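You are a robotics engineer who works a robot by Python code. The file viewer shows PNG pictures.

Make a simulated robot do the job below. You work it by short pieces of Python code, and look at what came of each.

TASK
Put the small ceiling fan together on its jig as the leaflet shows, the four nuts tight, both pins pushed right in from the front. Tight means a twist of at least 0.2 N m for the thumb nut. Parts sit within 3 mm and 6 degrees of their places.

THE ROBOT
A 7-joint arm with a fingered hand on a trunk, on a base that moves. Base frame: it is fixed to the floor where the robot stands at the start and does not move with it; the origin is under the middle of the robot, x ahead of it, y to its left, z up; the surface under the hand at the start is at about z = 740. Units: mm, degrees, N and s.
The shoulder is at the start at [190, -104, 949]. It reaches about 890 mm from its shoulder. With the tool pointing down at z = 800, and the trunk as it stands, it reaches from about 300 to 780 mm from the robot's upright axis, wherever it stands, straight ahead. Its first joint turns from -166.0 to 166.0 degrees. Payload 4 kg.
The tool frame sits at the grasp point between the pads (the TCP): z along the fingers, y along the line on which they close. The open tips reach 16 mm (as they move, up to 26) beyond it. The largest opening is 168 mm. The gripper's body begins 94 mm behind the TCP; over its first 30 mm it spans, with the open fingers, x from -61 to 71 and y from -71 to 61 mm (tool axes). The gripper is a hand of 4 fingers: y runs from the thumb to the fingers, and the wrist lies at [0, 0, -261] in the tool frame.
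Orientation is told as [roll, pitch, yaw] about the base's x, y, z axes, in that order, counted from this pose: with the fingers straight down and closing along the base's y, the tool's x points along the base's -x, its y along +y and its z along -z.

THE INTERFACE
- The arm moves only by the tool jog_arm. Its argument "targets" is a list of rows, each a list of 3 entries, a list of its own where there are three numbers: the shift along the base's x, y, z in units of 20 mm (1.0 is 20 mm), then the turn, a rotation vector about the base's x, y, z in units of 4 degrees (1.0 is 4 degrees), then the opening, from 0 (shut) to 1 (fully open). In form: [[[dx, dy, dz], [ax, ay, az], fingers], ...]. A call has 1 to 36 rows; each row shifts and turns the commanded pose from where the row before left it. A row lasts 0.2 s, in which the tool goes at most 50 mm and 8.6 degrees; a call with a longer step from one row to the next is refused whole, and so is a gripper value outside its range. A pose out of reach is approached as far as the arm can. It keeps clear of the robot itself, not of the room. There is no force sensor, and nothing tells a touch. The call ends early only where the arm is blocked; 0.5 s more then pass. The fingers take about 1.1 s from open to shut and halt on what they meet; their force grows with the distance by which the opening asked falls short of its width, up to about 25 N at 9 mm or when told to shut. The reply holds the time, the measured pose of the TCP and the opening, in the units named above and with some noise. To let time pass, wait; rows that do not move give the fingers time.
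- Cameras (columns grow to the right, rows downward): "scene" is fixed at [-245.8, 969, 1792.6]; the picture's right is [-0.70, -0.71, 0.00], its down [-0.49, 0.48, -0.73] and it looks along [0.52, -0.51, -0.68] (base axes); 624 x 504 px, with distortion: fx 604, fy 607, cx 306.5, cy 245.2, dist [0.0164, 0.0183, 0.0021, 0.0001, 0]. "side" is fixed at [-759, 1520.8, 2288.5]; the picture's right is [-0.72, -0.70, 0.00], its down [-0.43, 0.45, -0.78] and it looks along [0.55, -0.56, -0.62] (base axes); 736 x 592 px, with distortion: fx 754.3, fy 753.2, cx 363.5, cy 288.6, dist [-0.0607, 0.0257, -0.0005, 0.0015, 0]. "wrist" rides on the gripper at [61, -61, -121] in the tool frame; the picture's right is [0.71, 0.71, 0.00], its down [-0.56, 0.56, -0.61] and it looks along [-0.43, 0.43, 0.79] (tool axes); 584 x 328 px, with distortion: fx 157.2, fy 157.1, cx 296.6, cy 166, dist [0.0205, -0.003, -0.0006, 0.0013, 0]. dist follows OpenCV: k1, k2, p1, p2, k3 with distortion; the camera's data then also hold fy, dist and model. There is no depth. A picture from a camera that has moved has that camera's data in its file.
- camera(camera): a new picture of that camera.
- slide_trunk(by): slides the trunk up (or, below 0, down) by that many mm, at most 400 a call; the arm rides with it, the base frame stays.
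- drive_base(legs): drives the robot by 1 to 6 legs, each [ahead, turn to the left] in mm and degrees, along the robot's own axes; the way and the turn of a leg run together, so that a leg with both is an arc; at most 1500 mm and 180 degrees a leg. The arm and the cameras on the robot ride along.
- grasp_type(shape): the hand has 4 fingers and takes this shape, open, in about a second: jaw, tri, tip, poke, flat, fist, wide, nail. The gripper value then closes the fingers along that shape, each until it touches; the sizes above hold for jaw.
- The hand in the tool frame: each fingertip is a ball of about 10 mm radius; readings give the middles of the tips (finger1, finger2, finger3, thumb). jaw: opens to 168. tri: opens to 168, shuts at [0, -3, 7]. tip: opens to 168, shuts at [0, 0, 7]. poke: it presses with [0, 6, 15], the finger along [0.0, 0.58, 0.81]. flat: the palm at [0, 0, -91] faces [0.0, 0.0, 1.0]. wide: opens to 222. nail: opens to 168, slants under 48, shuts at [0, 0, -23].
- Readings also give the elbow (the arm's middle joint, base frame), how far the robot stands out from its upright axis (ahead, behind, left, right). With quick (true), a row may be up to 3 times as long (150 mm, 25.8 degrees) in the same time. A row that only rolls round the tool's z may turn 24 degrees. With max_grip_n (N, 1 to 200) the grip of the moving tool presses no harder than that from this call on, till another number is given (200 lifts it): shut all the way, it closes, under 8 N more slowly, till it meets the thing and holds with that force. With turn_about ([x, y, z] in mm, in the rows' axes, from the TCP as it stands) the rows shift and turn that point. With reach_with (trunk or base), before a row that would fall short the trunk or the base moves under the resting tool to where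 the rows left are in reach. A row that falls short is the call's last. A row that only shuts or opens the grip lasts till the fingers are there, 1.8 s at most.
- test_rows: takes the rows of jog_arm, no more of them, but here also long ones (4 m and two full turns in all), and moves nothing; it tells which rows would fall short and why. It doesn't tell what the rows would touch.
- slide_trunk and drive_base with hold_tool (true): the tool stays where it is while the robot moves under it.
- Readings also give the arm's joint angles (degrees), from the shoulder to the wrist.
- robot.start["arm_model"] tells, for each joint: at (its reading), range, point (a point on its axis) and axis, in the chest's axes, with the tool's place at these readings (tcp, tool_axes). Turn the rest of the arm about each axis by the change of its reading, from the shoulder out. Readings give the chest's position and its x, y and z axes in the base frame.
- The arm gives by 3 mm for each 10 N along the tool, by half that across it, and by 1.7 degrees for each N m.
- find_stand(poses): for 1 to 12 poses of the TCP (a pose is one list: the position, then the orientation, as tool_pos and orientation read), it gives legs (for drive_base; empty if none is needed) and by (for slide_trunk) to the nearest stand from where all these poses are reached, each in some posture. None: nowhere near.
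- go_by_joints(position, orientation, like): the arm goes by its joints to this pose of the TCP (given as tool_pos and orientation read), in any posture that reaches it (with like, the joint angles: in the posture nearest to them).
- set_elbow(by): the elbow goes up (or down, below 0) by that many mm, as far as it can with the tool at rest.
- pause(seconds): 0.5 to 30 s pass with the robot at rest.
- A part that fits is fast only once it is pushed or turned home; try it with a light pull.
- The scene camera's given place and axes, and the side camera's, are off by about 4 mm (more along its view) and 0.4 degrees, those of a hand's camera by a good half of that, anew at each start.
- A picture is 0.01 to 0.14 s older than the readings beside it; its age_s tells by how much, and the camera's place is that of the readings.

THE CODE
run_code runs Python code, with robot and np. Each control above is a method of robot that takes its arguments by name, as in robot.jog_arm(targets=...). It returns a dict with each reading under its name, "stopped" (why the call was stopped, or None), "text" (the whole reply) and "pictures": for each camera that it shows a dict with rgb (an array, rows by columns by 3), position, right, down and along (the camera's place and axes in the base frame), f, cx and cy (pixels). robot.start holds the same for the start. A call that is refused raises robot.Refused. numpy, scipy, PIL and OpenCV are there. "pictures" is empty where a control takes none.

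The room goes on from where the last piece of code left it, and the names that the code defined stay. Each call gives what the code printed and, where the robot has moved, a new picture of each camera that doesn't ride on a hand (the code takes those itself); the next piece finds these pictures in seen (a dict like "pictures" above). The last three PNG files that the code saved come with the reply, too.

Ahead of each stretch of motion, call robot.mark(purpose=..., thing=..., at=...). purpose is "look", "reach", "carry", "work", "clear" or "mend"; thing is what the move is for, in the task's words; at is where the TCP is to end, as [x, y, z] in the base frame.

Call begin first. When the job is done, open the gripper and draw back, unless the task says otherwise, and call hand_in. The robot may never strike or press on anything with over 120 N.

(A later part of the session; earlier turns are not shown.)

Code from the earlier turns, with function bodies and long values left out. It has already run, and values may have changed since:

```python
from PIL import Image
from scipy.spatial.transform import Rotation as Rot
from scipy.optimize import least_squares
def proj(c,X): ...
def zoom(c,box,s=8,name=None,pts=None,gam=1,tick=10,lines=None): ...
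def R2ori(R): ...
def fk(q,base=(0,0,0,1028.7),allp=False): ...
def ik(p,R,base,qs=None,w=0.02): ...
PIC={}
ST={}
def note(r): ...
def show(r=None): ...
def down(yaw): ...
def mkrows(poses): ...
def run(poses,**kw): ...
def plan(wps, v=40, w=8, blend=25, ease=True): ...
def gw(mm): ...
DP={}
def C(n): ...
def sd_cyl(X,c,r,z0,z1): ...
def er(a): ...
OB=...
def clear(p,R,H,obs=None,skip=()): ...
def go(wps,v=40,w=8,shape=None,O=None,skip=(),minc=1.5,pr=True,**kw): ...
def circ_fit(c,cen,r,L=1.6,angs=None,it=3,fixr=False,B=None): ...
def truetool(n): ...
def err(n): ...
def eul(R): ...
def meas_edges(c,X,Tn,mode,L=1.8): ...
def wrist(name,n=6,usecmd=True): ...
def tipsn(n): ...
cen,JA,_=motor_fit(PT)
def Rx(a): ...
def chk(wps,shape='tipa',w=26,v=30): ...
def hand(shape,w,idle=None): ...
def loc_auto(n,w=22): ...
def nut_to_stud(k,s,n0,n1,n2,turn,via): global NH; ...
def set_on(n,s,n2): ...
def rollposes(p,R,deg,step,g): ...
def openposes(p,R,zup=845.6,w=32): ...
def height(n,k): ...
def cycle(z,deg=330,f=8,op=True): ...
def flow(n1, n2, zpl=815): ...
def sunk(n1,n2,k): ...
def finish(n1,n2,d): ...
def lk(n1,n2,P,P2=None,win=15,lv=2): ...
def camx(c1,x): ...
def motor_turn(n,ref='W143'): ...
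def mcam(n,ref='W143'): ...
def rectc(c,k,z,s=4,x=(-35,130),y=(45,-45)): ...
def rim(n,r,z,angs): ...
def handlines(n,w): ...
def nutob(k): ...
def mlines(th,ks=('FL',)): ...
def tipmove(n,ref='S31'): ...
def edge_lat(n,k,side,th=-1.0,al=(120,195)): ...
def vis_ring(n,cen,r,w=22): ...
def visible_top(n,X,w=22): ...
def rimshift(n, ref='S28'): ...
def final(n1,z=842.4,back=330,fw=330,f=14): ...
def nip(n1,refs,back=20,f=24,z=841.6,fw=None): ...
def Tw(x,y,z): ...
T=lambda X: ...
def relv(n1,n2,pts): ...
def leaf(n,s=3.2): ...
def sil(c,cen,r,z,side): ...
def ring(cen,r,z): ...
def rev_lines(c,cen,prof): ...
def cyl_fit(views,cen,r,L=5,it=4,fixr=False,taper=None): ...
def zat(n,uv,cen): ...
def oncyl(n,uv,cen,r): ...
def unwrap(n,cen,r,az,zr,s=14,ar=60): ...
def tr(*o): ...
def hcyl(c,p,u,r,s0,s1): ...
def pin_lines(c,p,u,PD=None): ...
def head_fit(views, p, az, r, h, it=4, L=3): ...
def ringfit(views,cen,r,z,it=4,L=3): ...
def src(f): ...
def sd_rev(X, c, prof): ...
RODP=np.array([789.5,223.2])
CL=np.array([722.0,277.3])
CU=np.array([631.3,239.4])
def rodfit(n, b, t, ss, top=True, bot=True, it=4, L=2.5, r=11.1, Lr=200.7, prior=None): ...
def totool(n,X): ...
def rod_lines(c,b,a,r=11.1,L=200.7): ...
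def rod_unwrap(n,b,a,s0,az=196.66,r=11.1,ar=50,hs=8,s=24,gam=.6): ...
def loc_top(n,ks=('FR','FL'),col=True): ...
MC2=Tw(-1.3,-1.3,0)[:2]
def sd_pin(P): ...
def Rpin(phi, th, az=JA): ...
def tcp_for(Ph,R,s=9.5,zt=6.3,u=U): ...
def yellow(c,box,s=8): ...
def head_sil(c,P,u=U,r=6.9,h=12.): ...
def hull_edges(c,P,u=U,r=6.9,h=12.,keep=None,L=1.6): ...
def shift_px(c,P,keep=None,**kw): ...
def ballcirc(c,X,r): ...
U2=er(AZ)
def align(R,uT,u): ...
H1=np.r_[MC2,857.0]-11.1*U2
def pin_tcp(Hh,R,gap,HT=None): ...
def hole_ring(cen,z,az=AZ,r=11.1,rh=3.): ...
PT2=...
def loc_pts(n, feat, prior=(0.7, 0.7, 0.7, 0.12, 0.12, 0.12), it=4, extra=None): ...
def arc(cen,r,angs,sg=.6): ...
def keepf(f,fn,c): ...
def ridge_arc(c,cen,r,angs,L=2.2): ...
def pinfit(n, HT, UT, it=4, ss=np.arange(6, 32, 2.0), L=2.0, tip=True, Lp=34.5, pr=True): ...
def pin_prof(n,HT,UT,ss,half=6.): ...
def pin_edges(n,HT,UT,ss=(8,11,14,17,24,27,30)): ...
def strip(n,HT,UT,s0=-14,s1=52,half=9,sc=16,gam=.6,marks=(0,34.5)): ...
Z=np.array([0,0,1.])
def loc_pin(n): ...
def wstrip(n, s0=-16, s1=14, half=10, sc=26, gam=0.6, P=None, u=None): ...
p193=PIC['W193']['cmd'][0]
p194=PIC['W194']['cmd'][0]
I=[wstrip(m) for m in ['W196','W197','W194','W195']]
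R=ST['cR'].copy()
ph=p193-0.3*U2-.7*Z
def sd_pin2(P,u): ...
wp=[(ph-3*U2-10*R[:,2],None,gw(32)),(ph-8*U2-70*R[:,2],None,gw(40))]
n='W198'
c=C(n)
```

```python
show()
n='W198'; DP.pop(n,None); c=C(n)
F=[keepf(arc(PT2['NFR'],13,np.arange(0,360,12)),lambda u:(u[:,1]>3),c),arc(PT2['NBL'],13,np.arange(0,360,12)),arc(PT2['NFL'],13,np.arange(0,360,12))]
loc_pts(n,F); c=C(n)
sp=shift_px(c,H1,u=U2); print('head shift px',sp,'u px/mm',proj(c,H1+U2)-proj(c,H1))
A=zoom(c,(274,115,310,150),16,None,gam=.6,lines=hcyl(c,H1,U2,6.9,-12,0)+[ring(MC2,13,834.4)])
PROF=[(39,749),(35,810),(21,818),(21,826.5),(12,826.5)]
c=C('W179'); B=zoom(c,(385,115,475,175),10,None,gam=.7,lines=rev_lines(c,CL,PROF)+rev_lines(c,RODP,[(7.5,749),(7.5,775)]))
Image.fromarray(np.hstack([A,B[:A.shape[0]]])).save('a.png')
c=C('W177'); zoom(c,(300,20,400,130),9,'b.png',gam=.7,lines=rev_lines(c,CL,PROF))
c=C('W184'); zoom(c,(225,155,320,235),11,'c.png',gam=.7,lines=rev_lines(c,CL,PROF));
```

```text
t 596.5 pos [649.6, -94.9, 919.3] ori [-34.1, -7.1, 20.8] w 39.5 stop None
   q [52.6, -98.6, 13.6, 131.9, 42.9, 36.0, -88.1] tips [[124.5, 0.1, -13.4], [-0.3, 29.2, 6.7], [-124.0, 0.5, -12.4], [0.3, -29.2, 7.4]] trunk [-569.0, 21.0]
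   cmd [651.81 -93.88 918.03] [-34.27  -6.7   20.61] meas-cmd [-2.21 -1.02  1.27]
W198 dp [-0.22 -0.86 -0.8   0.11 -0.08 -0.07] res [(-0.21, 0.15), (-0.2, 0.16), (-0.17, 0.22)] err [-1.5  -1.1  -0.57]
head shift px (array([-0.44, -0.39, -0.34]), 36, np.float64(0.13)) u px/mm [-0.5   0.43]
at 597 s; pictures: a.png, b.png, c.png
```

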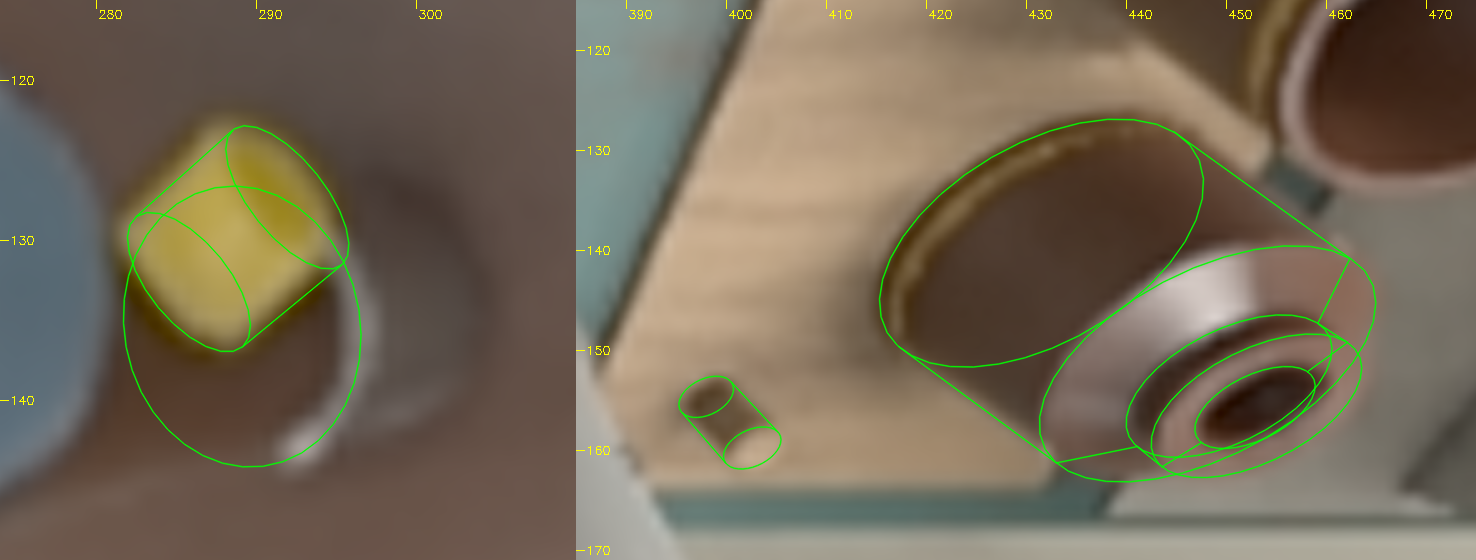

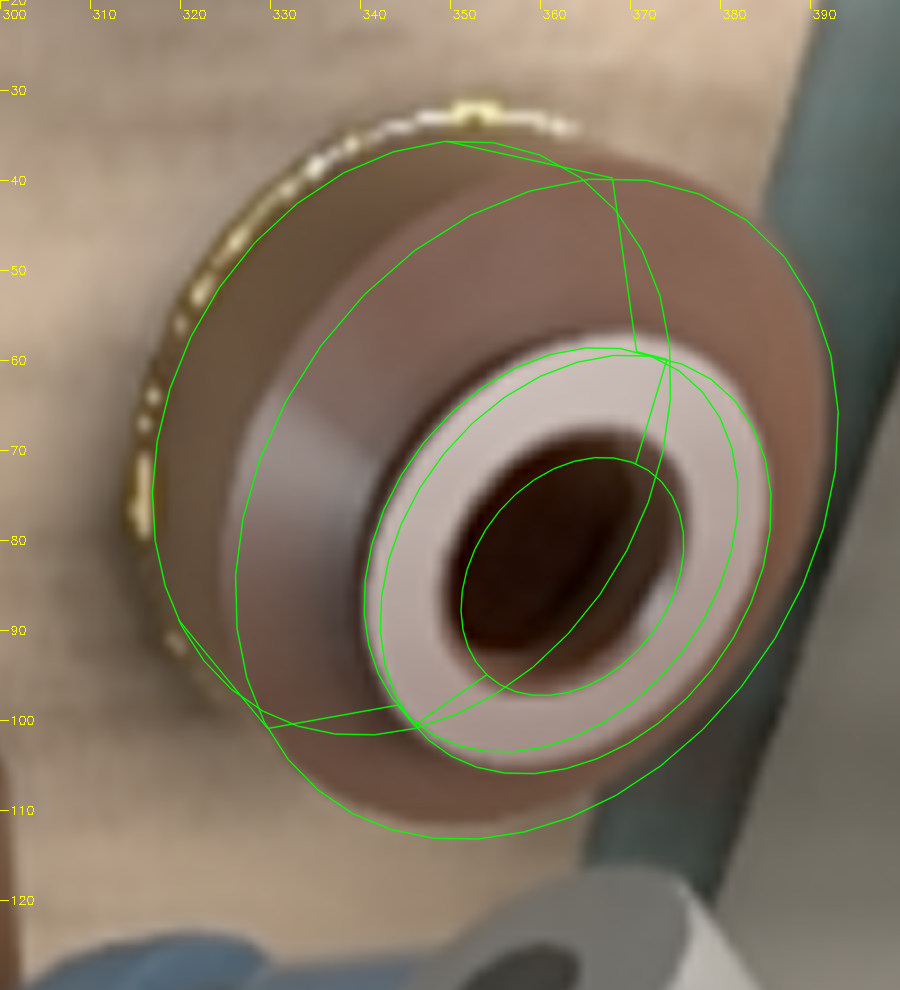

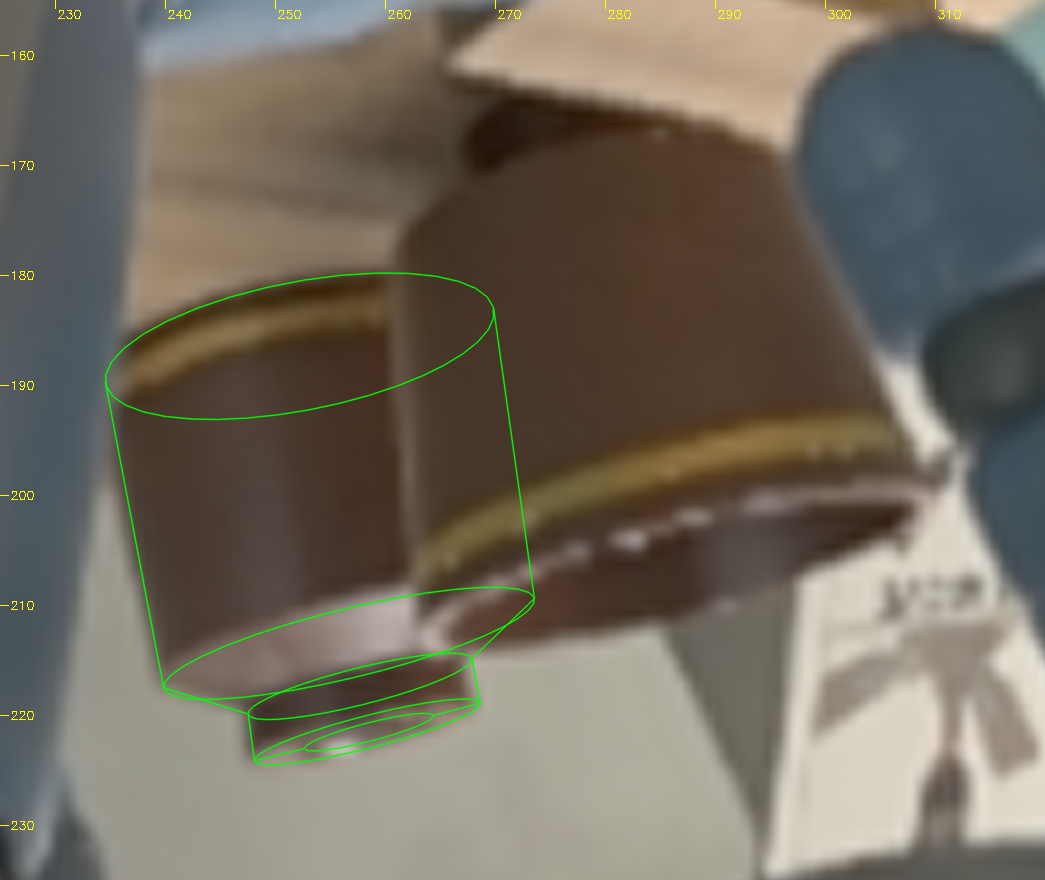

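```python
OB['peg']=lambda X:sd_cyl(X,RODP,8,740,777)
CL=np.array([721.3,276.8])
def sd_cupL(cen,z0):
    prof=np.array([(0,0),(39,0),(35,61),(21,69),(21,77.6),(0,77.6)],float)
    def f(X):
        q=np.c_[np.linalg.norm(X[:,:2]-cen[:2],axis=1),X[:,2]-z0]; D=[]
        for a,b in zip(prof[:-1],prof[1:]):
            t=np.clip((q-a)@(b-a)/((b-a)@(b-a)),0,1); D.append(np.linalg.norm(q-a-t[:,None]*(b-a),axis=1))
        ins=(q[:,1]>0)&(q[:,1]<77.6)&(q[:,0]<np.interp(q[:,1],[0,61,69,77.6],[39,35,21,21])); return np.min(D,0)*np.where(ins,-1,1)
    return f
OB['cupL']=sd_cupL(CL,748.7)
def Rlean(aT,th):
    a=JA+aT; return Rot.from_rotvec(np.radians(th)*er(a+90)).as_matrix()@down(a+45)
def cup_grip(cen,z0,aT,th,hz=34.5,off=3.,zt=5.):
    R=Rlean(aT,th); c_=np.r_[cen[:2],z0+hz]+off*er(JA+aT); return c_-zt*R[:,2],R
def contacts(p,R,f,zt=5.):
    o=[]
    for d in ([1,0],[0,1],[-1,0],[0,-1]):
        rr=np.arange(30,70,.1); X=p+(np.c_[rr*d[0],rr*d[1],0*rr+zt])@R.T; i=np.argmin(np.abs(f(X)-9.3)); o.append((round(rr[i],1),round(X[i,2],1)))
    return o
fl=lambda L:[(float(a),b) for a,b in L]
for aT in (-80,-90,-100):
    p,R=cup_grip(CL,748.7,aT,37); print(aT,contacts(p,R,OB['cupL']),fl(clear(p,R,hand('jaw',96),skip=('table',))[:6]))
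seat=sd_cupL(MC2,810.5)
for aT in (-135,135):
    p,R=cup_grip(MC2,810.5,aT,37); print('seat',aT,fl(clear(p,R,hand('jaw',82),skip=('table',))[:5]),'open',fl(clear(p,R,hand('jaw',98),skip=('table',))[:4]))
pg,Rg=cup_grip(CL,748.7,-90,37)
for t,dz in ((60,30),(75,40),(90,40)):
    h=pg-t*Rg[:,2]+[0,0,dz]; print(T(h),fl(clear(h,Rg,hand('tip',60),skip=('table',))[:3]),fl(clear(h,Rg,hand('jaw',168),skip=('table',))[:3]))
```

```text
-80 [(np.float64(51.3), np.float64(805.0)), (np.float64(51.3), np.float64(805.0)), (np.float64(50.3), np.float64(761.8)), (np.float64(50.3), np.float64(761.8))] [(1.0, 'tray'), (2.3, 'peg'), (3.1, 'cupU'), (4.6, 'cupL'), (34.3, 'bladeBL'), (38.7, 'leaflet')]
-90 [(np.float64(51.3), np.float64(805.0)), (np.float64(51.3), np.float64(805.0)), (np.float64(50.3), np.float64(761.8)), (np.float64(50.3), np.float64(761.8))] [(-4.7, 'peg'), (1.0, 'tray'), (4.6, 'cupL'), (8.2, 'cupU'), (31.7, 'leaflet'), (37.4, 'bladeBL')]
-100 [(np.float64(51.3), np.float64(805.0)), (np.float64(51.3), np.float64(805.0)), (np.float64(50.3), np.float64(761.8)), (np.float64(50.3), np.float64(761.8))] [(-2.7, 'peg'), (1.0, 'tray'), (3.7, 'cupU'), (4.6, 'cupL'), (26.6, 'leaflet'), (42.9, 'bladeBL')]
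seat -135 [(2.2, 'motor'), (11.5, 'bladeBR'), (11.5, 'bladeFL'), (12.5, 'pin1'), (12.7, 'rod')] open [(-1.2, 'motor'), (12.7, 'rod'), (13.7, 'bladeBR'), (13.7, 'bladeFL')]
seat 135 [(2.2, 'motor'), (9.1, 'bladeFR'), (10.8, 'bladeBL'), (12.5, 'pin1'), (12.7, 'rod')] open [(-1.2, 'motor'), (11.7, 'bladeFR'), (12.2, 'bladeBL'), (12.7, 'rod')]
[135.5 333.3 865.1] [(36.2, 'cupL'), (38.8, 'cupU'), (39.9, 'bladeBL')] [(36.9, 'peg'), (37.0, 'cupU'), (43.6, 'bladeBL')]
[135.5 324.2 887.1] [(45.2, 'bladeBL'), (49.0, 'frame'), (52.3, 'wallB')] [(46.4, 'bladeBL'), (47.4, 'cupU'), (48.3, 'frame')]
[135.5 315.2 899.1] [(43.8, 'frame'), (47.8, 'bladeBL'), (52.3, 'wallB')] [(46.2, 'bladeBL'), (48.3, 'frame'), (59.5, 'cupU')]
at 597 s; pictures: none, as the robot has not moved
```

```python
for aT in (-76,-80,-84):
    p,R=cup_grip(CL,748.7,aT,34.5,hz=35.5); print(aT,contacts(p,R,OB['cupL']),fl(clear(p,R,hand('jaw',93),skip=('table',))[:5]))
p,R=cup_grip(MC2,810.5,-135,34.5,hz=35.5); print('seat',fl(clear(p,R,hand('jaw',80),skip=('table',))[:5]),'open',fl(clear(p,R,hand('jaw',93),skip=('table',))[:4]))
pg,Rg=cup_grip(CL,748.7,-81,34.5,hz=35.5); print(pg,R2ori(Rg))
hov=pg-60*Rg[:,2]+[0,0,45]
mid=Rot.from_rotvec(.35*Rot.from_matrix(Rg@ST['cR'].T).as_rotvec()).as_matrix()@ST['cR']
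wp=[(Tw(-35,95,945),None,gw(70)),(Tw(30,200,945),mid,gw(120)),(hov,Rg,gw(168))]
vv=[30,40,40]
P=plan(wp,v=np.array(vv)/4,w=2.1); o={}
for p,R,g in P:
    for v_,k in clear(p,R,hand('tip',g*168),skip=('table',))[:3]: o[k]=min(o.get(k,999),float(v_))
print(sorted(o.items(),key=lambda x:x[1])[:6],T(hov))
print(robot.test_rows(targets=mkrows(plan(wp+[(pg,None,None)],v=vv+[30],w=8.4)))['text'])
for t in (5,10,20,30,45):
    for dirn,nm in ((Z,'vert'),(-Rg[:,2],'axial'),((Z-Rg[:,2])/1.91,'half')): print(t,nm,fl(clear(pg+t*dirn,Rg,hand('jaw',95),skip=('table',))[:3]))
```

```text
-76 [(np.float64(50.8), np.float64(804.5)), (np.float64(50.8), np.float64(804.5)), (np.float64(49.5), np.float64(764.4)), (np.float64(49.5), np.float64(764.4))] [(2.1, 'cupU'), (3.9, 'cupL'), (3.9, 'tray'), (8.9, 'peg'), (31.4, 'frame')]
-80 [(np.float64(50.8), np.float64(804.5)), (np.float64(50.8), np.float64(804.5)), (np.float64(49.5), np.float64(764.4)), (np.float64(49.5), np.float64(764.4))] [(3.9, 'cupL'), (3.9, 'tray'), (4.1, 'cupU'), (4.7, 'peg'), (38.5, 'leaflet')]
-84 [(np.float64(50.8), np.float64(804.5)), (np.float64(50.8), np.float64(804.5)), (np.float64(49.5), np.float64(764.4)), (np.float64(49.5), np.float64(764.4))] [(1.6, 'peg'), (3.9, 'cupL'), (3.9, 'tray'), (6.0, 'cupU'), (35.7, 'leaflet')]
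seat [(4.8, 'motor'), (7.7, 'rod'), (11.9, 'pin1'), (12.8, 'bladeBR'), (12.8, 'bladeFL')] open [(2.2, 'motor'), (7.7, 'rod'), (14.1, 'bladeBR'), (14.1, 'bladeFL')]
[723.83 271.54 788.32] [ 25.92  23.61 -13.84]
[('rod', 18.0), ('frame', 32.9), ('wallB', 34.8), ('leaflet', 49.3), ('nFL', 50.2), ('shaft', 53.9)] [141.8 336.1 882.8]
every row is in reach
fingertips at the last pose, as now bent (base frame): [[615.0, 292.0, 848.0], [732.0, 299.0, 794.0], [836.0, 237.0, 750.0], [710.0, 251.0, 771.0]]
5 vert [(5.7, 'cupU'), (5.9, 'cupL'), (6.6, 'peg')]
5 axial [(4.1, 'peg'), (4.3, 'cupL'), (4.7, 'cupU')]
5 half [(5.2, 'cupL'), (5.2, 'cupU'), (5.4, 'peg')]
10 vert [(6.2, 'cupL'), (7.1, 'cupU'), (10.1, 'peg')]
10 axial [(3.8, 'cupL'), (4.7, 'peg'), (5.1, 'cupU')]
10 half [(5.6, 'cupL'), (6.2, 'cupU'), (7.5, 'peg')]
20 vert [(6.9, 'cupL'), (10.6, 'cupU'), (16.7, 'peg')]
20 axial [(6.2, 'cupL'), (6.3, 'peg'), (6.4, 'cupU')]
20 half [(8.4, 'cupU'), (9.9, 'cupL'), (11.7, 'peg')]
30 vert [(7.5, 'cupL'), (14.6, 'cupU'), (23.5, 'peg')]
30 axial [(7.7, 'peg'), (8.1, 'cupU'), (12.0, 'cupL')]
30 half [(11.5, 'cupU'), (13.6, 'cupL'), (16.3, 'peg')]
45 vert [(8.5, 'cupL'), (20.6, 'cupU'), (34.0, 'peg')]
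45 axial [(12.8, 'peg'), (13.8, 'cupU'), (15.9, 'cupL')]
45 half [(17.9, 'cupL'), (18.9, 'cupU'), (24.4, 'peg')]
at 597 s; pictures: scene, side
```

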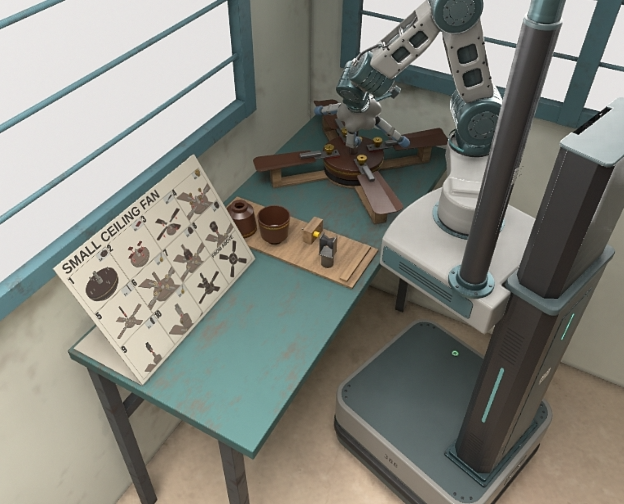

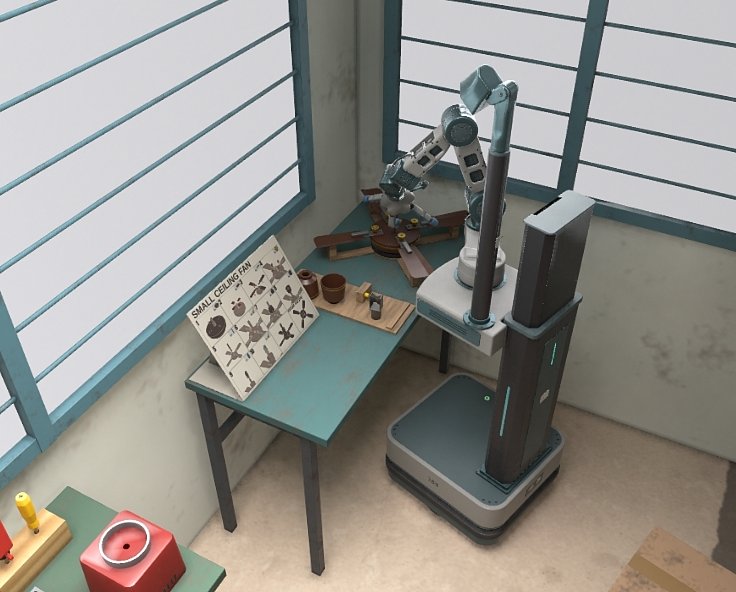

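```python
pg,Rg=cup_grip(CL,748.7,-80,34.5,hz=35.5); AD=(Z-Rg[:,2]); AD/=np.linalg.norm(AD)
hov=pg+100*AD
mid=Rot.from_rotvec(.35*Rot.from_matrix(Rg@ST['cR'].T).as_rotvec()).as_matrix()@ST['cR']
wp=[(Tw(-35,95,945),None,gw(70)),(Tw(30,200,945),mid,gw(120)),(hov,Rg,gw(168))]
BASE=(183.3,0.9,0.05,1085)
def armclear(wp,vv,w=8.4,keys=('rod','frame','wallB','wallR','leaflet','sillR'),rad=58):
    q=np.array(ST['r']['joint angles']); o={}
    for p_,R_,g_ in plan(wp,v=vv,w=w):
        q,e=ik(p_,R_,BASE,q); pts=fk(q,BASE,True); X=np.vstack([np.linspace(pts[i],pts[i+1],8) for i in (1,2,3,4,5)])
        for k in keys: o[k]=min(o.get(k,999),round(float(OB[k](X).min()-rad),1))
    return o,q.round(0)
print(armclear(wp+[(pg,None,None)],vv+[30]))
print(fl(clear(hov,Rg,hand('tip',168),skip=('table',))[:3]))
robot.mark(purpose='reach',thing='lower cup',at=[float(x) for x in pg])
r=go(wp,v=vv,w=8.4)
note(robot.grasp_type(shape='jaw')); ST['g']=1.0; show()
wrist('W199',n=8); n='W199'; c=C(n)
PROF=[(39,748.7),(35,809.7),(21,817.7),(21,826.3),(12,826.3)]
PROFU=[(21,748.7),(21,757.3),(35,765.3),(39,826.3)]
zoom(c,(230,50,400,200),7,'a.png',gam=.7,lines=rev_lines(c,CL,PROF)+rev_lines(c,CU,PROFU)+rev_lines(c,RODP,[(7.5,749),(7.5,775)]));
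```

```text
({'rod': 109.1, 'frame': 34.8, 'wallB': 59.8, 'wallR': 283.8, 'leaflet': 124.7, 'sillR': 270.2}, array([ 25., -46.,  60.,  80., -43.,  35., -23.]))
[(31.4, 'frame'), (33.8, 'wallB'), (45.0, 'leaflet')]
t 599.8 pos [734.9, 244.4, 883.8] ori [25.5, 23.6, -12.9] w 167.9 stop None
   q [28.3, -45.7, 50.4, 76.9, -52.5, 45.5, -13.2] tips [[124.5, 0.1, -13.4], [0.1, 94.3, 6.8], [-124.0, 0.5, -12.4], [-0.7, -93.9, 6.9]] trunk [-569.0, 21.0]
   cmd [737.22 245.09 883.82] [ 25.92  23.61 -12.84] meas-cmd [-2.32 -0.69 -0.02]
t 600.7 pos [735.1, 244.6, 883.6] ori [25.6, 23.6, -12.9] w 167.6 stop None
   q [28.4, -45.7, 50.4, 76.9, -52.5, 45.5, -13.3] tips [[94.9, -0.3, 5.6], [0.1, 94.3, 6.8], [-94.7, -0.4, 6.9], [-0.7, -93.9, 6.9]] trunk [-569.0, 21.0]
   cmd [737.22 245.09 883.82] [ 25.92  23.61 -12.84] meas-cmd [-2.12 -0.49 -0.22]
at 601 s; pictures: scene, side, a.png
```

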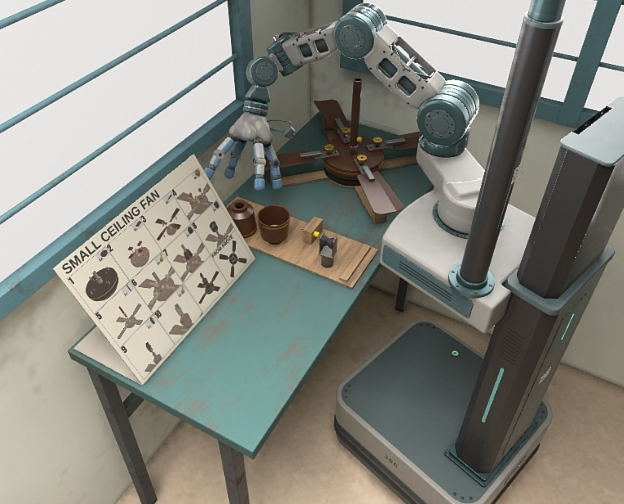

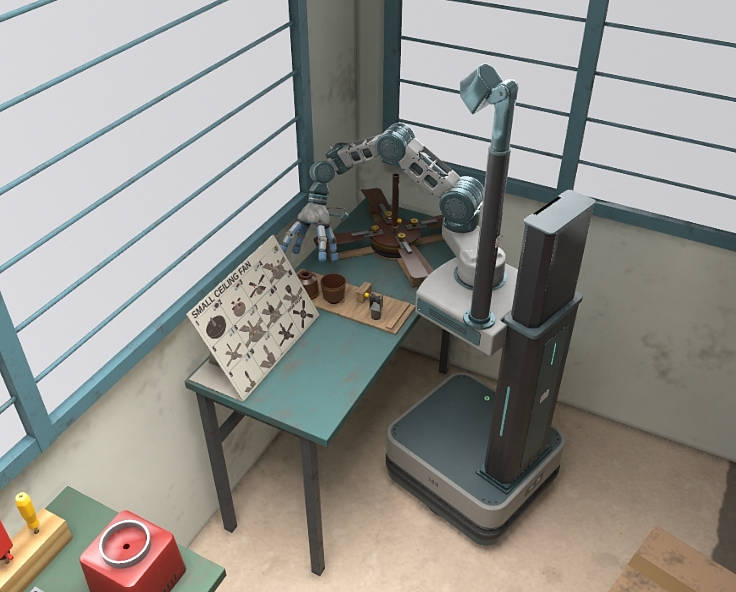

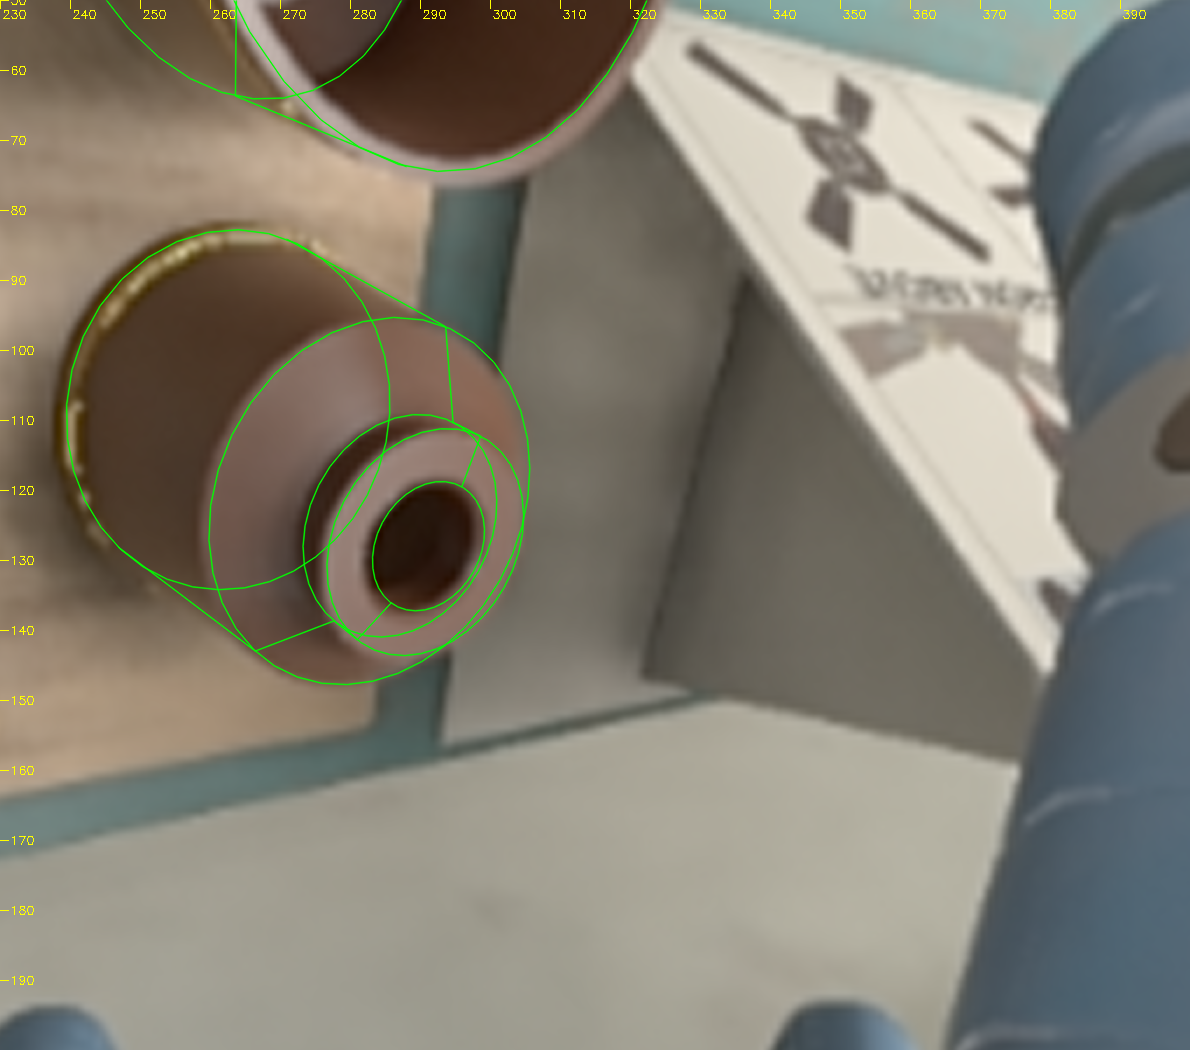

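```python
n='W199'; c=C(n); print(err(n),eul(truetool(n)[1]@Rg.T))
a=circ_fit(c,np.r_[CL,826.3],21,L=2); print('neck',a); b=circ_fit(c,np.r_[CL,826.3],12.2,L=2); print('bore',b)
s=circ_fit(c,np.r_[CL,809.7],35,L=2); print('shoulder',s)
x=ringfit([('W199',range(0,360,12)),('W175',range(0,360,12)),('W177',range(0,360,12)),('W179',range(0,360,15))],CL,21,826.3,L=2)
x=ringfit([('W199',range(0,360,12)),('W175',range(0,360,12)),('W177',range(0,360,12))],CL,12.2,826.3,L=2)
zoom(c,(215,0,345,90),9,'a.png',gam=.7,lines=[ring(CU,40.5,826.5),ring(CU,37,826.5)])
zoom(C('W179'),(430,80,520,140),12,'b.png',gam=.7,lines=[ring(CU,40.5,826.5),ring(CU,37,826.5)]);
```

```text
[-1.11  0.08 -0.06] [-0.24  0.07  0.06]
neck (array([722.32, 276.29, 826.3 ]), np.float64(21.270453496260647), np.float64(0.3973768960716773))
bore (array([721.72, 275.15, 826.3 ]), np.float64(12.12868430015837), np.float64(0.4128583419773704))
shoulder (array([721.94, 275.54, 809.7 ]), np.float64(35.042673696241216), np.float64(0.777807091632567))
[721.14 275.22  21.07 828.09] 0.33
[721.29 277.05  13.33 823.88] 0.46
at 601 s; pictures: a.png, b.png
```

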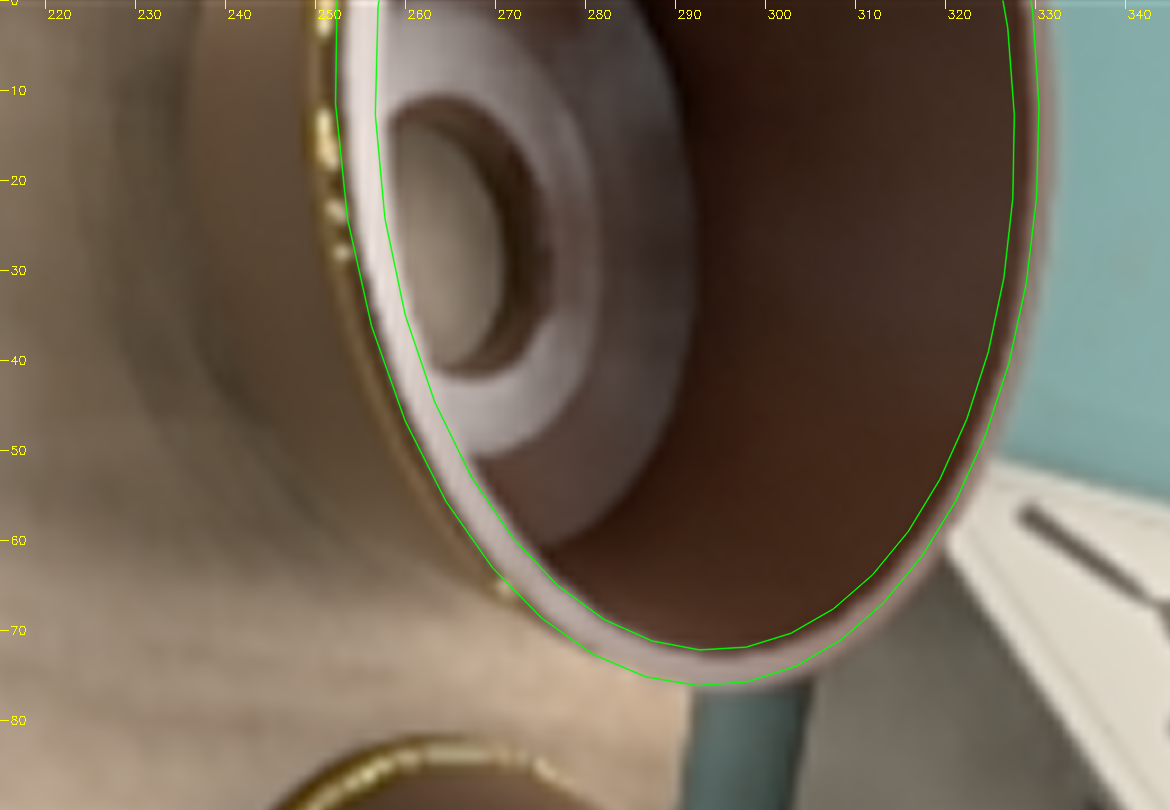

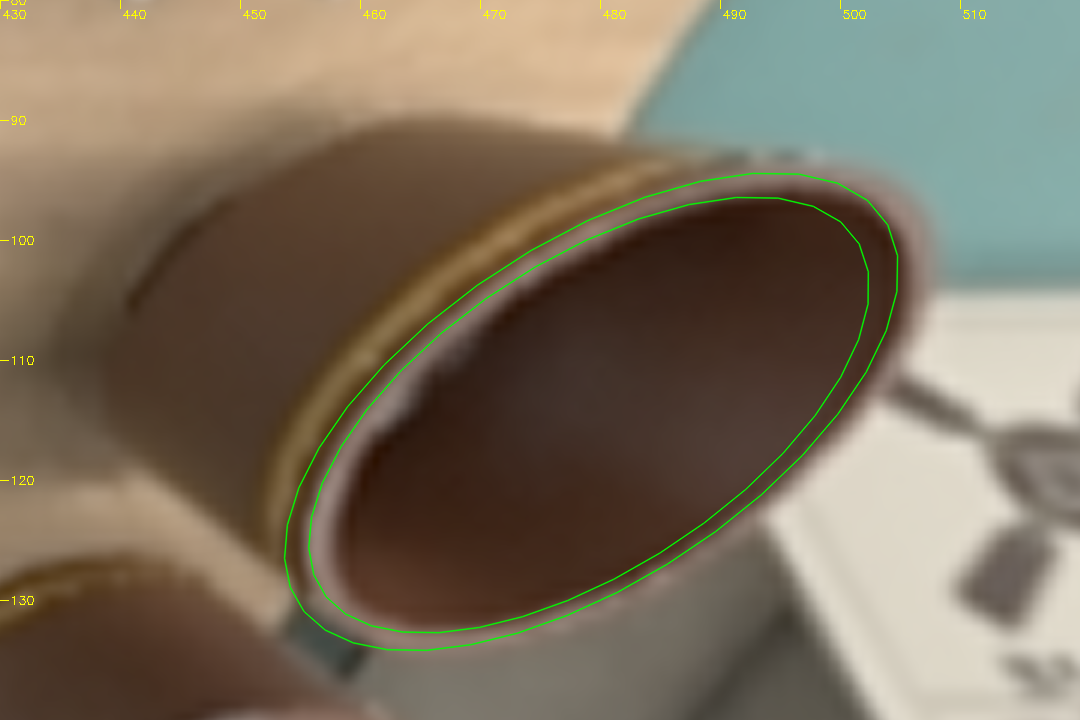

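```python
xu=ringfit([('W199',range(-60,130,10)),('W179',range(0,360,12)),('W180',range(0,360,12)),('W183',range(0,360,12))],CU+[0,1.5],40.5,828.3,L=1.3)
CL=np.array([721.4,275.6]); OB['cupL']=sd_cupL(CL,749.2)
pg,Rg=cup_grip(CL,748.9,-80,34.5,hz=35.8); e=np.array([-0.9,0.1,-0.2]); Rcm=Rx(.2)@Rg
wp=[(pg+65*AD-e,Rcm,gw(104)),(pg+25*AD-e,None,gw(96)),(pg+6*AD-e,None,gw(95)),(pg-e,None,gw(95))]; vv=[10,14,10,5]
P=plan(wp,v=np.array(vv)/3,w=2.1); o={}
for p,R,g in P:
    for v_,k in clear(p+e,R,hand('jaw',g*168),skip=('table',))[:4]: o[k]=min(o.get(k,999),float(v_))
print(sorted(o.items(),key=lambda x:x[1])[:6])
r=go(wp,v=vv,max_grip_n=10)
wrist('W200',n=8); n='W200'; c=C(n)
PROF=[(40,748.7),(35,810.3),(21,819),(21,828),(12.2,828)]
zoom(c,(220,70,420,250),6,'a.png',gam=.7,lines=rev_lines(c,CL,PROF)+[ballcirc(c,X,9.3) for X in tipsn(n)])
print(err(n),[round(float(x),1) for x in OB['cupL'](tipsn(n))-9.3],tipsn(n)[:,2])
```

```text
[631.   244.37  39.39 823.97] 0.34
[('cupU', 3.0), ('tray', 3.9), ('peg', 4.0), ('cupL', 4.7), ('frame', 37.6), ('leaflet', 45.0)]
t 603.2 pos [723.0, 269.6, 787.8] ori [26.3, 23.4, -12.8] w 94.8 stop None
   q [28.8, -50.6, 61.9, 76.3, -44.0, 35.5, -21.6] tips [[57.3, -0.5, 7.6], [0.6, 57.4, 6.8], [-57.3, 0.7, 6.8], [0.2, -57.7, 6.4]] trunk [-569.0, 21.0]
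   cmd [724.92 270.29 789.02] [ 26.13  23.65 -12.75] meas-cmd [-1.92 -0.69 -1.22]
[-0.85 -0.56 -0.25] [6.9, 6.0, 6.6, 7.1] [805.1  806.7  760.68 760.18]
at 603 s; pictures: scene, side, a.png
```

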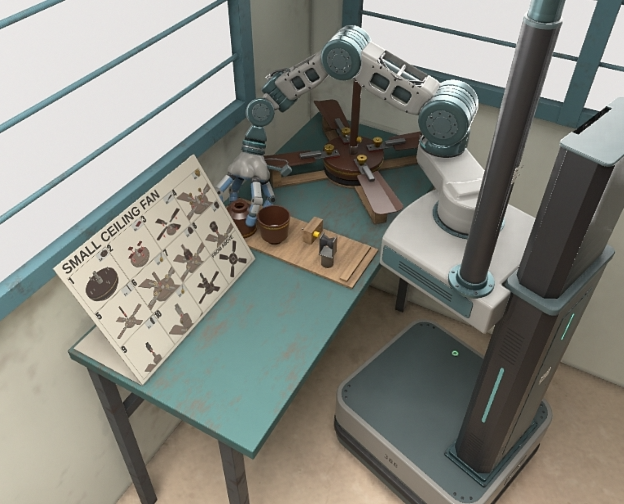

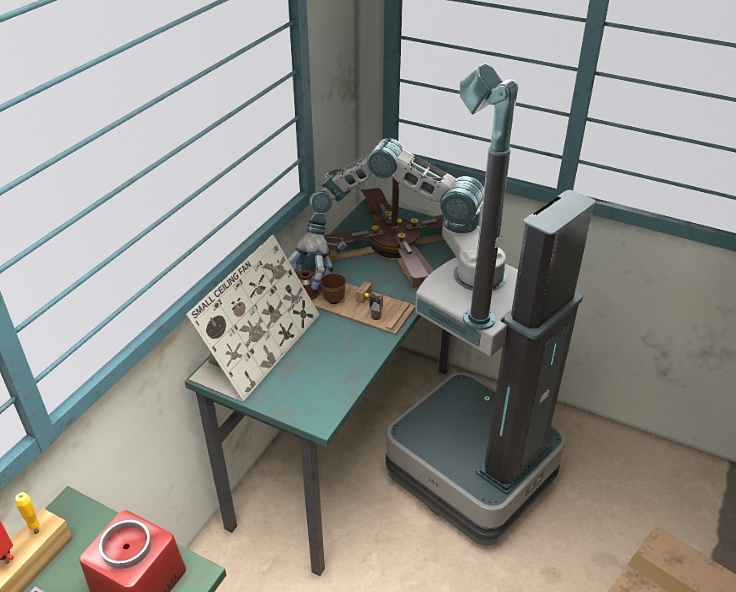

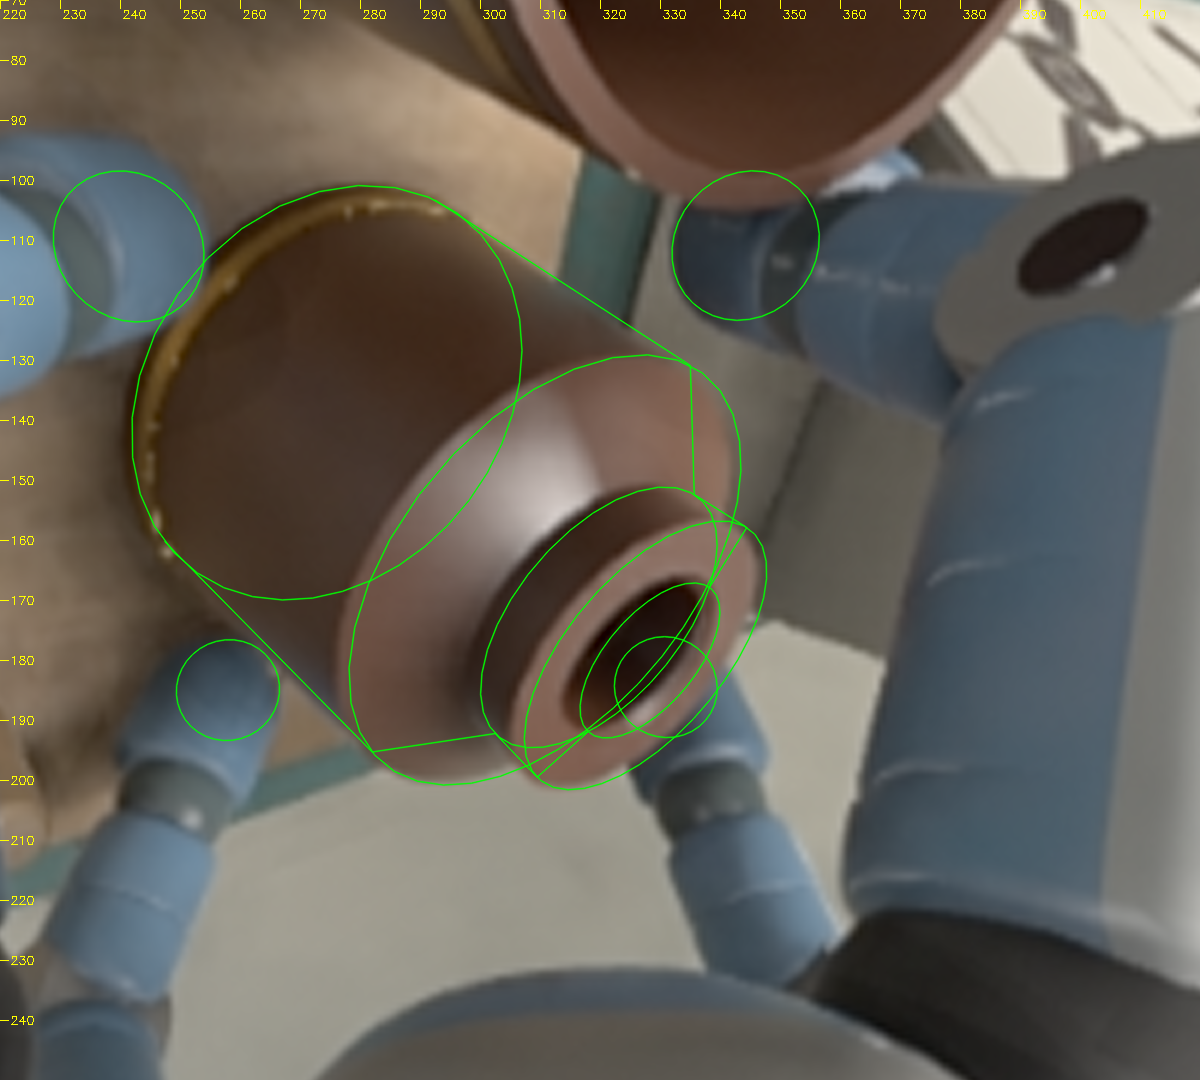

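```python
def cup_pts(c,b,a,sh,sel):
    # b: centre of the wide rim, a: axis toward the neck; sh: r0,rs,hs,rn,hn,rb
    r0,rs,hs,rn,hn,rb=sh; d=c['position']-b; d=d-(d@a)*a; D=np.linalg.norm(d); d/=D; e=np.cross(a,d); X=[];Tn=[]
    def ring_(r,h,angs):
        for t in np.radians(angs): w=np.cos(t)*d+np.sin(t)*e; X.append(b+h*a+r*w); Tn.append(np.cross(a,w))
    if 'neck' in sel: ring_(rn,hn,np.r_[-80:81:10,100:125:12,-124:-99:12] if sel['neck'] is None else sel['neck'])
    if 'bore' in sel: ring_(rb,hn,np.r_[-90:91:15] if sel['bore'] is None else sel['bore'])
    if 'shoulder' in sel: ring_(rs,hs,np.r_[-120:121:8] if sel['shoulder'] is None else sel['shoulder'])
    if 'base' in sel: ring_(r0,0,np.r_[-65:66:8] if sel['base'] is None else sel['base'])
    if 'sil' in sel:
        for h,sg in sel['sil']:
            r=r0+(rs-r0)*h/hs; X.append(b+h*a+r*(d*r/D+sg*e*np.sqrt(1-(r/D)**2))); Tn.append(a)
    return np.array(X),np.array(Tn)
SEL={'neck':None,'bore':None,'shoulder':None,'base':None}
x=np.r_[CL,40,35,61.3,21,78,12.2,np.zeros(6)]; views=['W199','W200']
for it in range(5):
    M=[]
    for i,n in enumerate(views):
        c=C(n); X,Tn=cup_pts(c,np.r_[x[:2],748.7]+x[8+3*i:11+3*i],Z,x[2:8],SEL); q,nn=meas_edges(c,X,Tn,['grad']*len(X),2.5 if it<2 else 1.3); M.append((c,q,nn))
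    s=least_squares(lambda y:np.concatenate([((proj(c,cup_pts(c,np.r_[y[:2],748.7]+y[8+3*i:11+3*i],Z,y[2:8],SEL)[0])-q)*nn).sum(1)/.3 for i,(c,q,nn) in enumerate(M)]+[y[8:]/.35]),x,loss='soft_l1'); x=s.x
print(x.round(2),np.median(np.abs(s.fun))*.3); SH=x[2:8].copy(); b200=np.r_[x[:2],748.7]+x[11:14]
def cup_lines(c,b,a,sh=None):
    r0,rs,hs,rn,hn,rb=SH if sh is None else sh; d=c['position']-b; d=d-(d@a)*a; d/=np.linalg.norm(d); e=np.cross(a,d)
    return [np.array([b+h*a+r*(np.cos(t)*d+np.sin(t)*e) for t in np.radians(range(-lim,lim+1,10))]) for r,h,lim in ((r0,0,80),(rs,hs,130),(rn,hn,180),(rb,hn,180))]
c=C('W200'); zoom(c,(230,90,360,210),9,'a.png',gam=.7,lines=cup_lines(c,b200,Z));
```

```text
[720.74 271.48  35.5   33.81  65.94  20.38  83.35  12.58   0.21  -0.03   0.24  -0.21   0.03  -3.27] 0.14041915164799948
at 603 s; pictures: a.png
```

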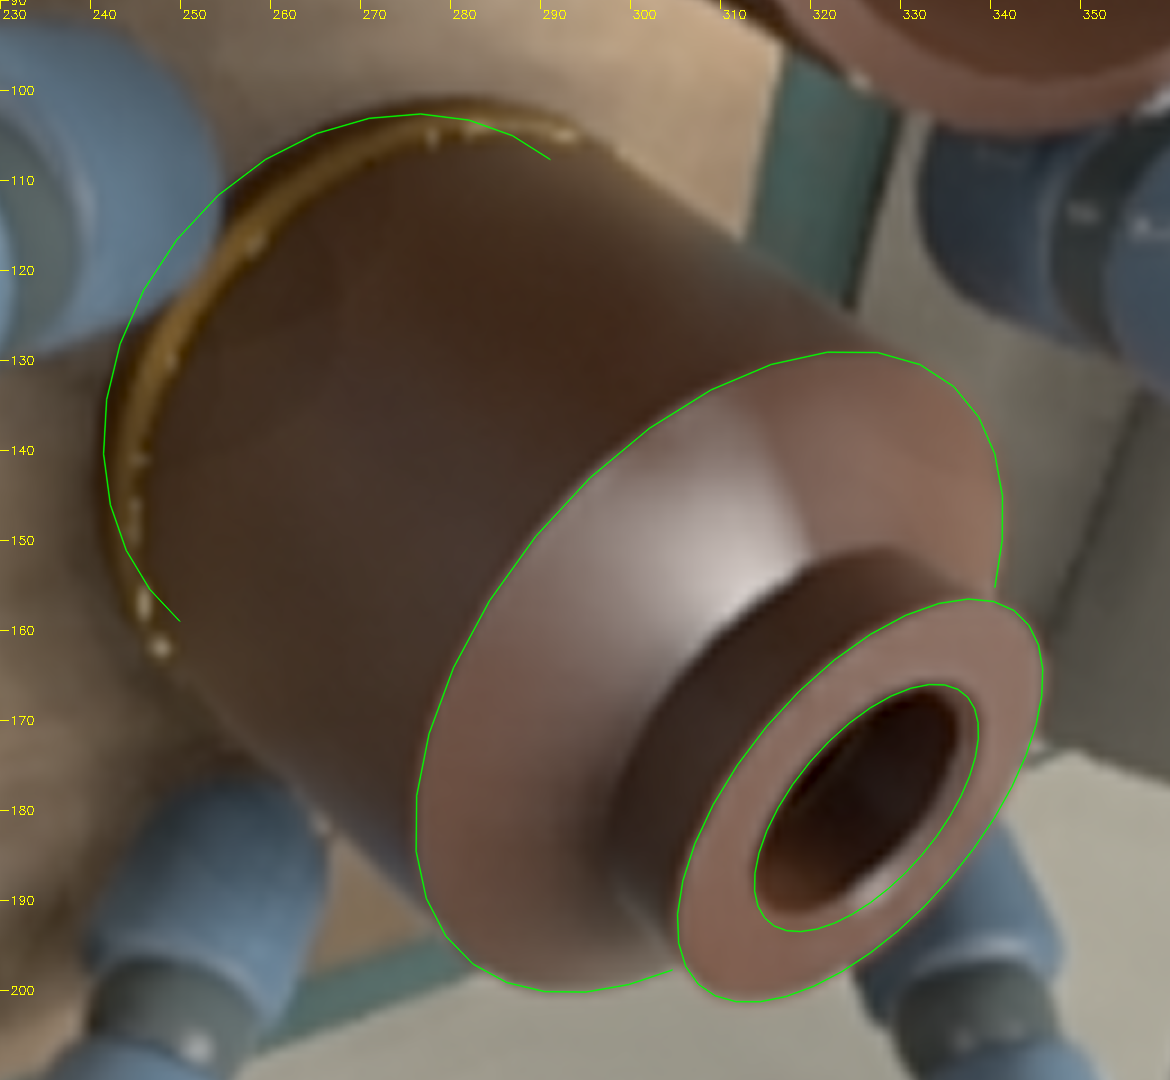

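```python
SEL={'neck':np.r_[-180:180:12],'bore':np.r_[-100:101:12],'shoulder':np.r_[-120:121:8]}
views=['W200','W199','W175','W177','W179']; nv=len(views)
x=np.r_[CL,40,35,61.3,21,78,12.0,np.zeros(3*nv)]
for it in range(6):
    M=[]
    for i,n in enumerate(views):
        c=C(n); X,Tn=cup_pts(c,np.r_[x[:2],748.7]+x[8+3*i:11+3*i],Z,x[2:8],SEL); q,nn=meas_edges(c,X,Tn,['grad']*len(X),2.5 if it<3 else 1.3); M.append((c,q,nn))
    def f(y):
        r=np.concatenate([((proj(c,cup_pts(c,np.r_[y[:2],748.7]+y[8+3*i:11+3*i],Z,y[2:8],SEL)[0])-q)*nn).sum(1)/.6 for i,(c,q,nn) in enumerate(M)])
        r=np.sign(r)*np.sqrt(2*(np.sqrt(1+4*r*r)-1))/2
        return np.r_[r,y[8:]/.5,(y[2]-40)/.1]
    s=least_squares(f,x); x=s.x
print(x[:8].round(2),x[8:].reshape(-1,3).round(1),np.median(np.abs(s.fun))*.6); SH=x[2:8].copy(); b200=np.r_[x[:2],748.7]+x[8:11]
c=C('W200'); zoom(c,(230,90,360,210),9,'a.png',gam=.7,lines=cup_lines(c,b200,Z));
```

```text
[721.38 275.73  40.    34.97  60.73  21.11  78.83  13.12] [[ 0.6 -0.8 -0.7]
 [ 0.6 -0.1 -0.2]
 [-0.4  0.8  0.1]
 [-0.4 -0.5 -0. ]
 [-0.4  0.7  0.8]] 0.1325714204282127
at 603 s; pictures: a.png
```

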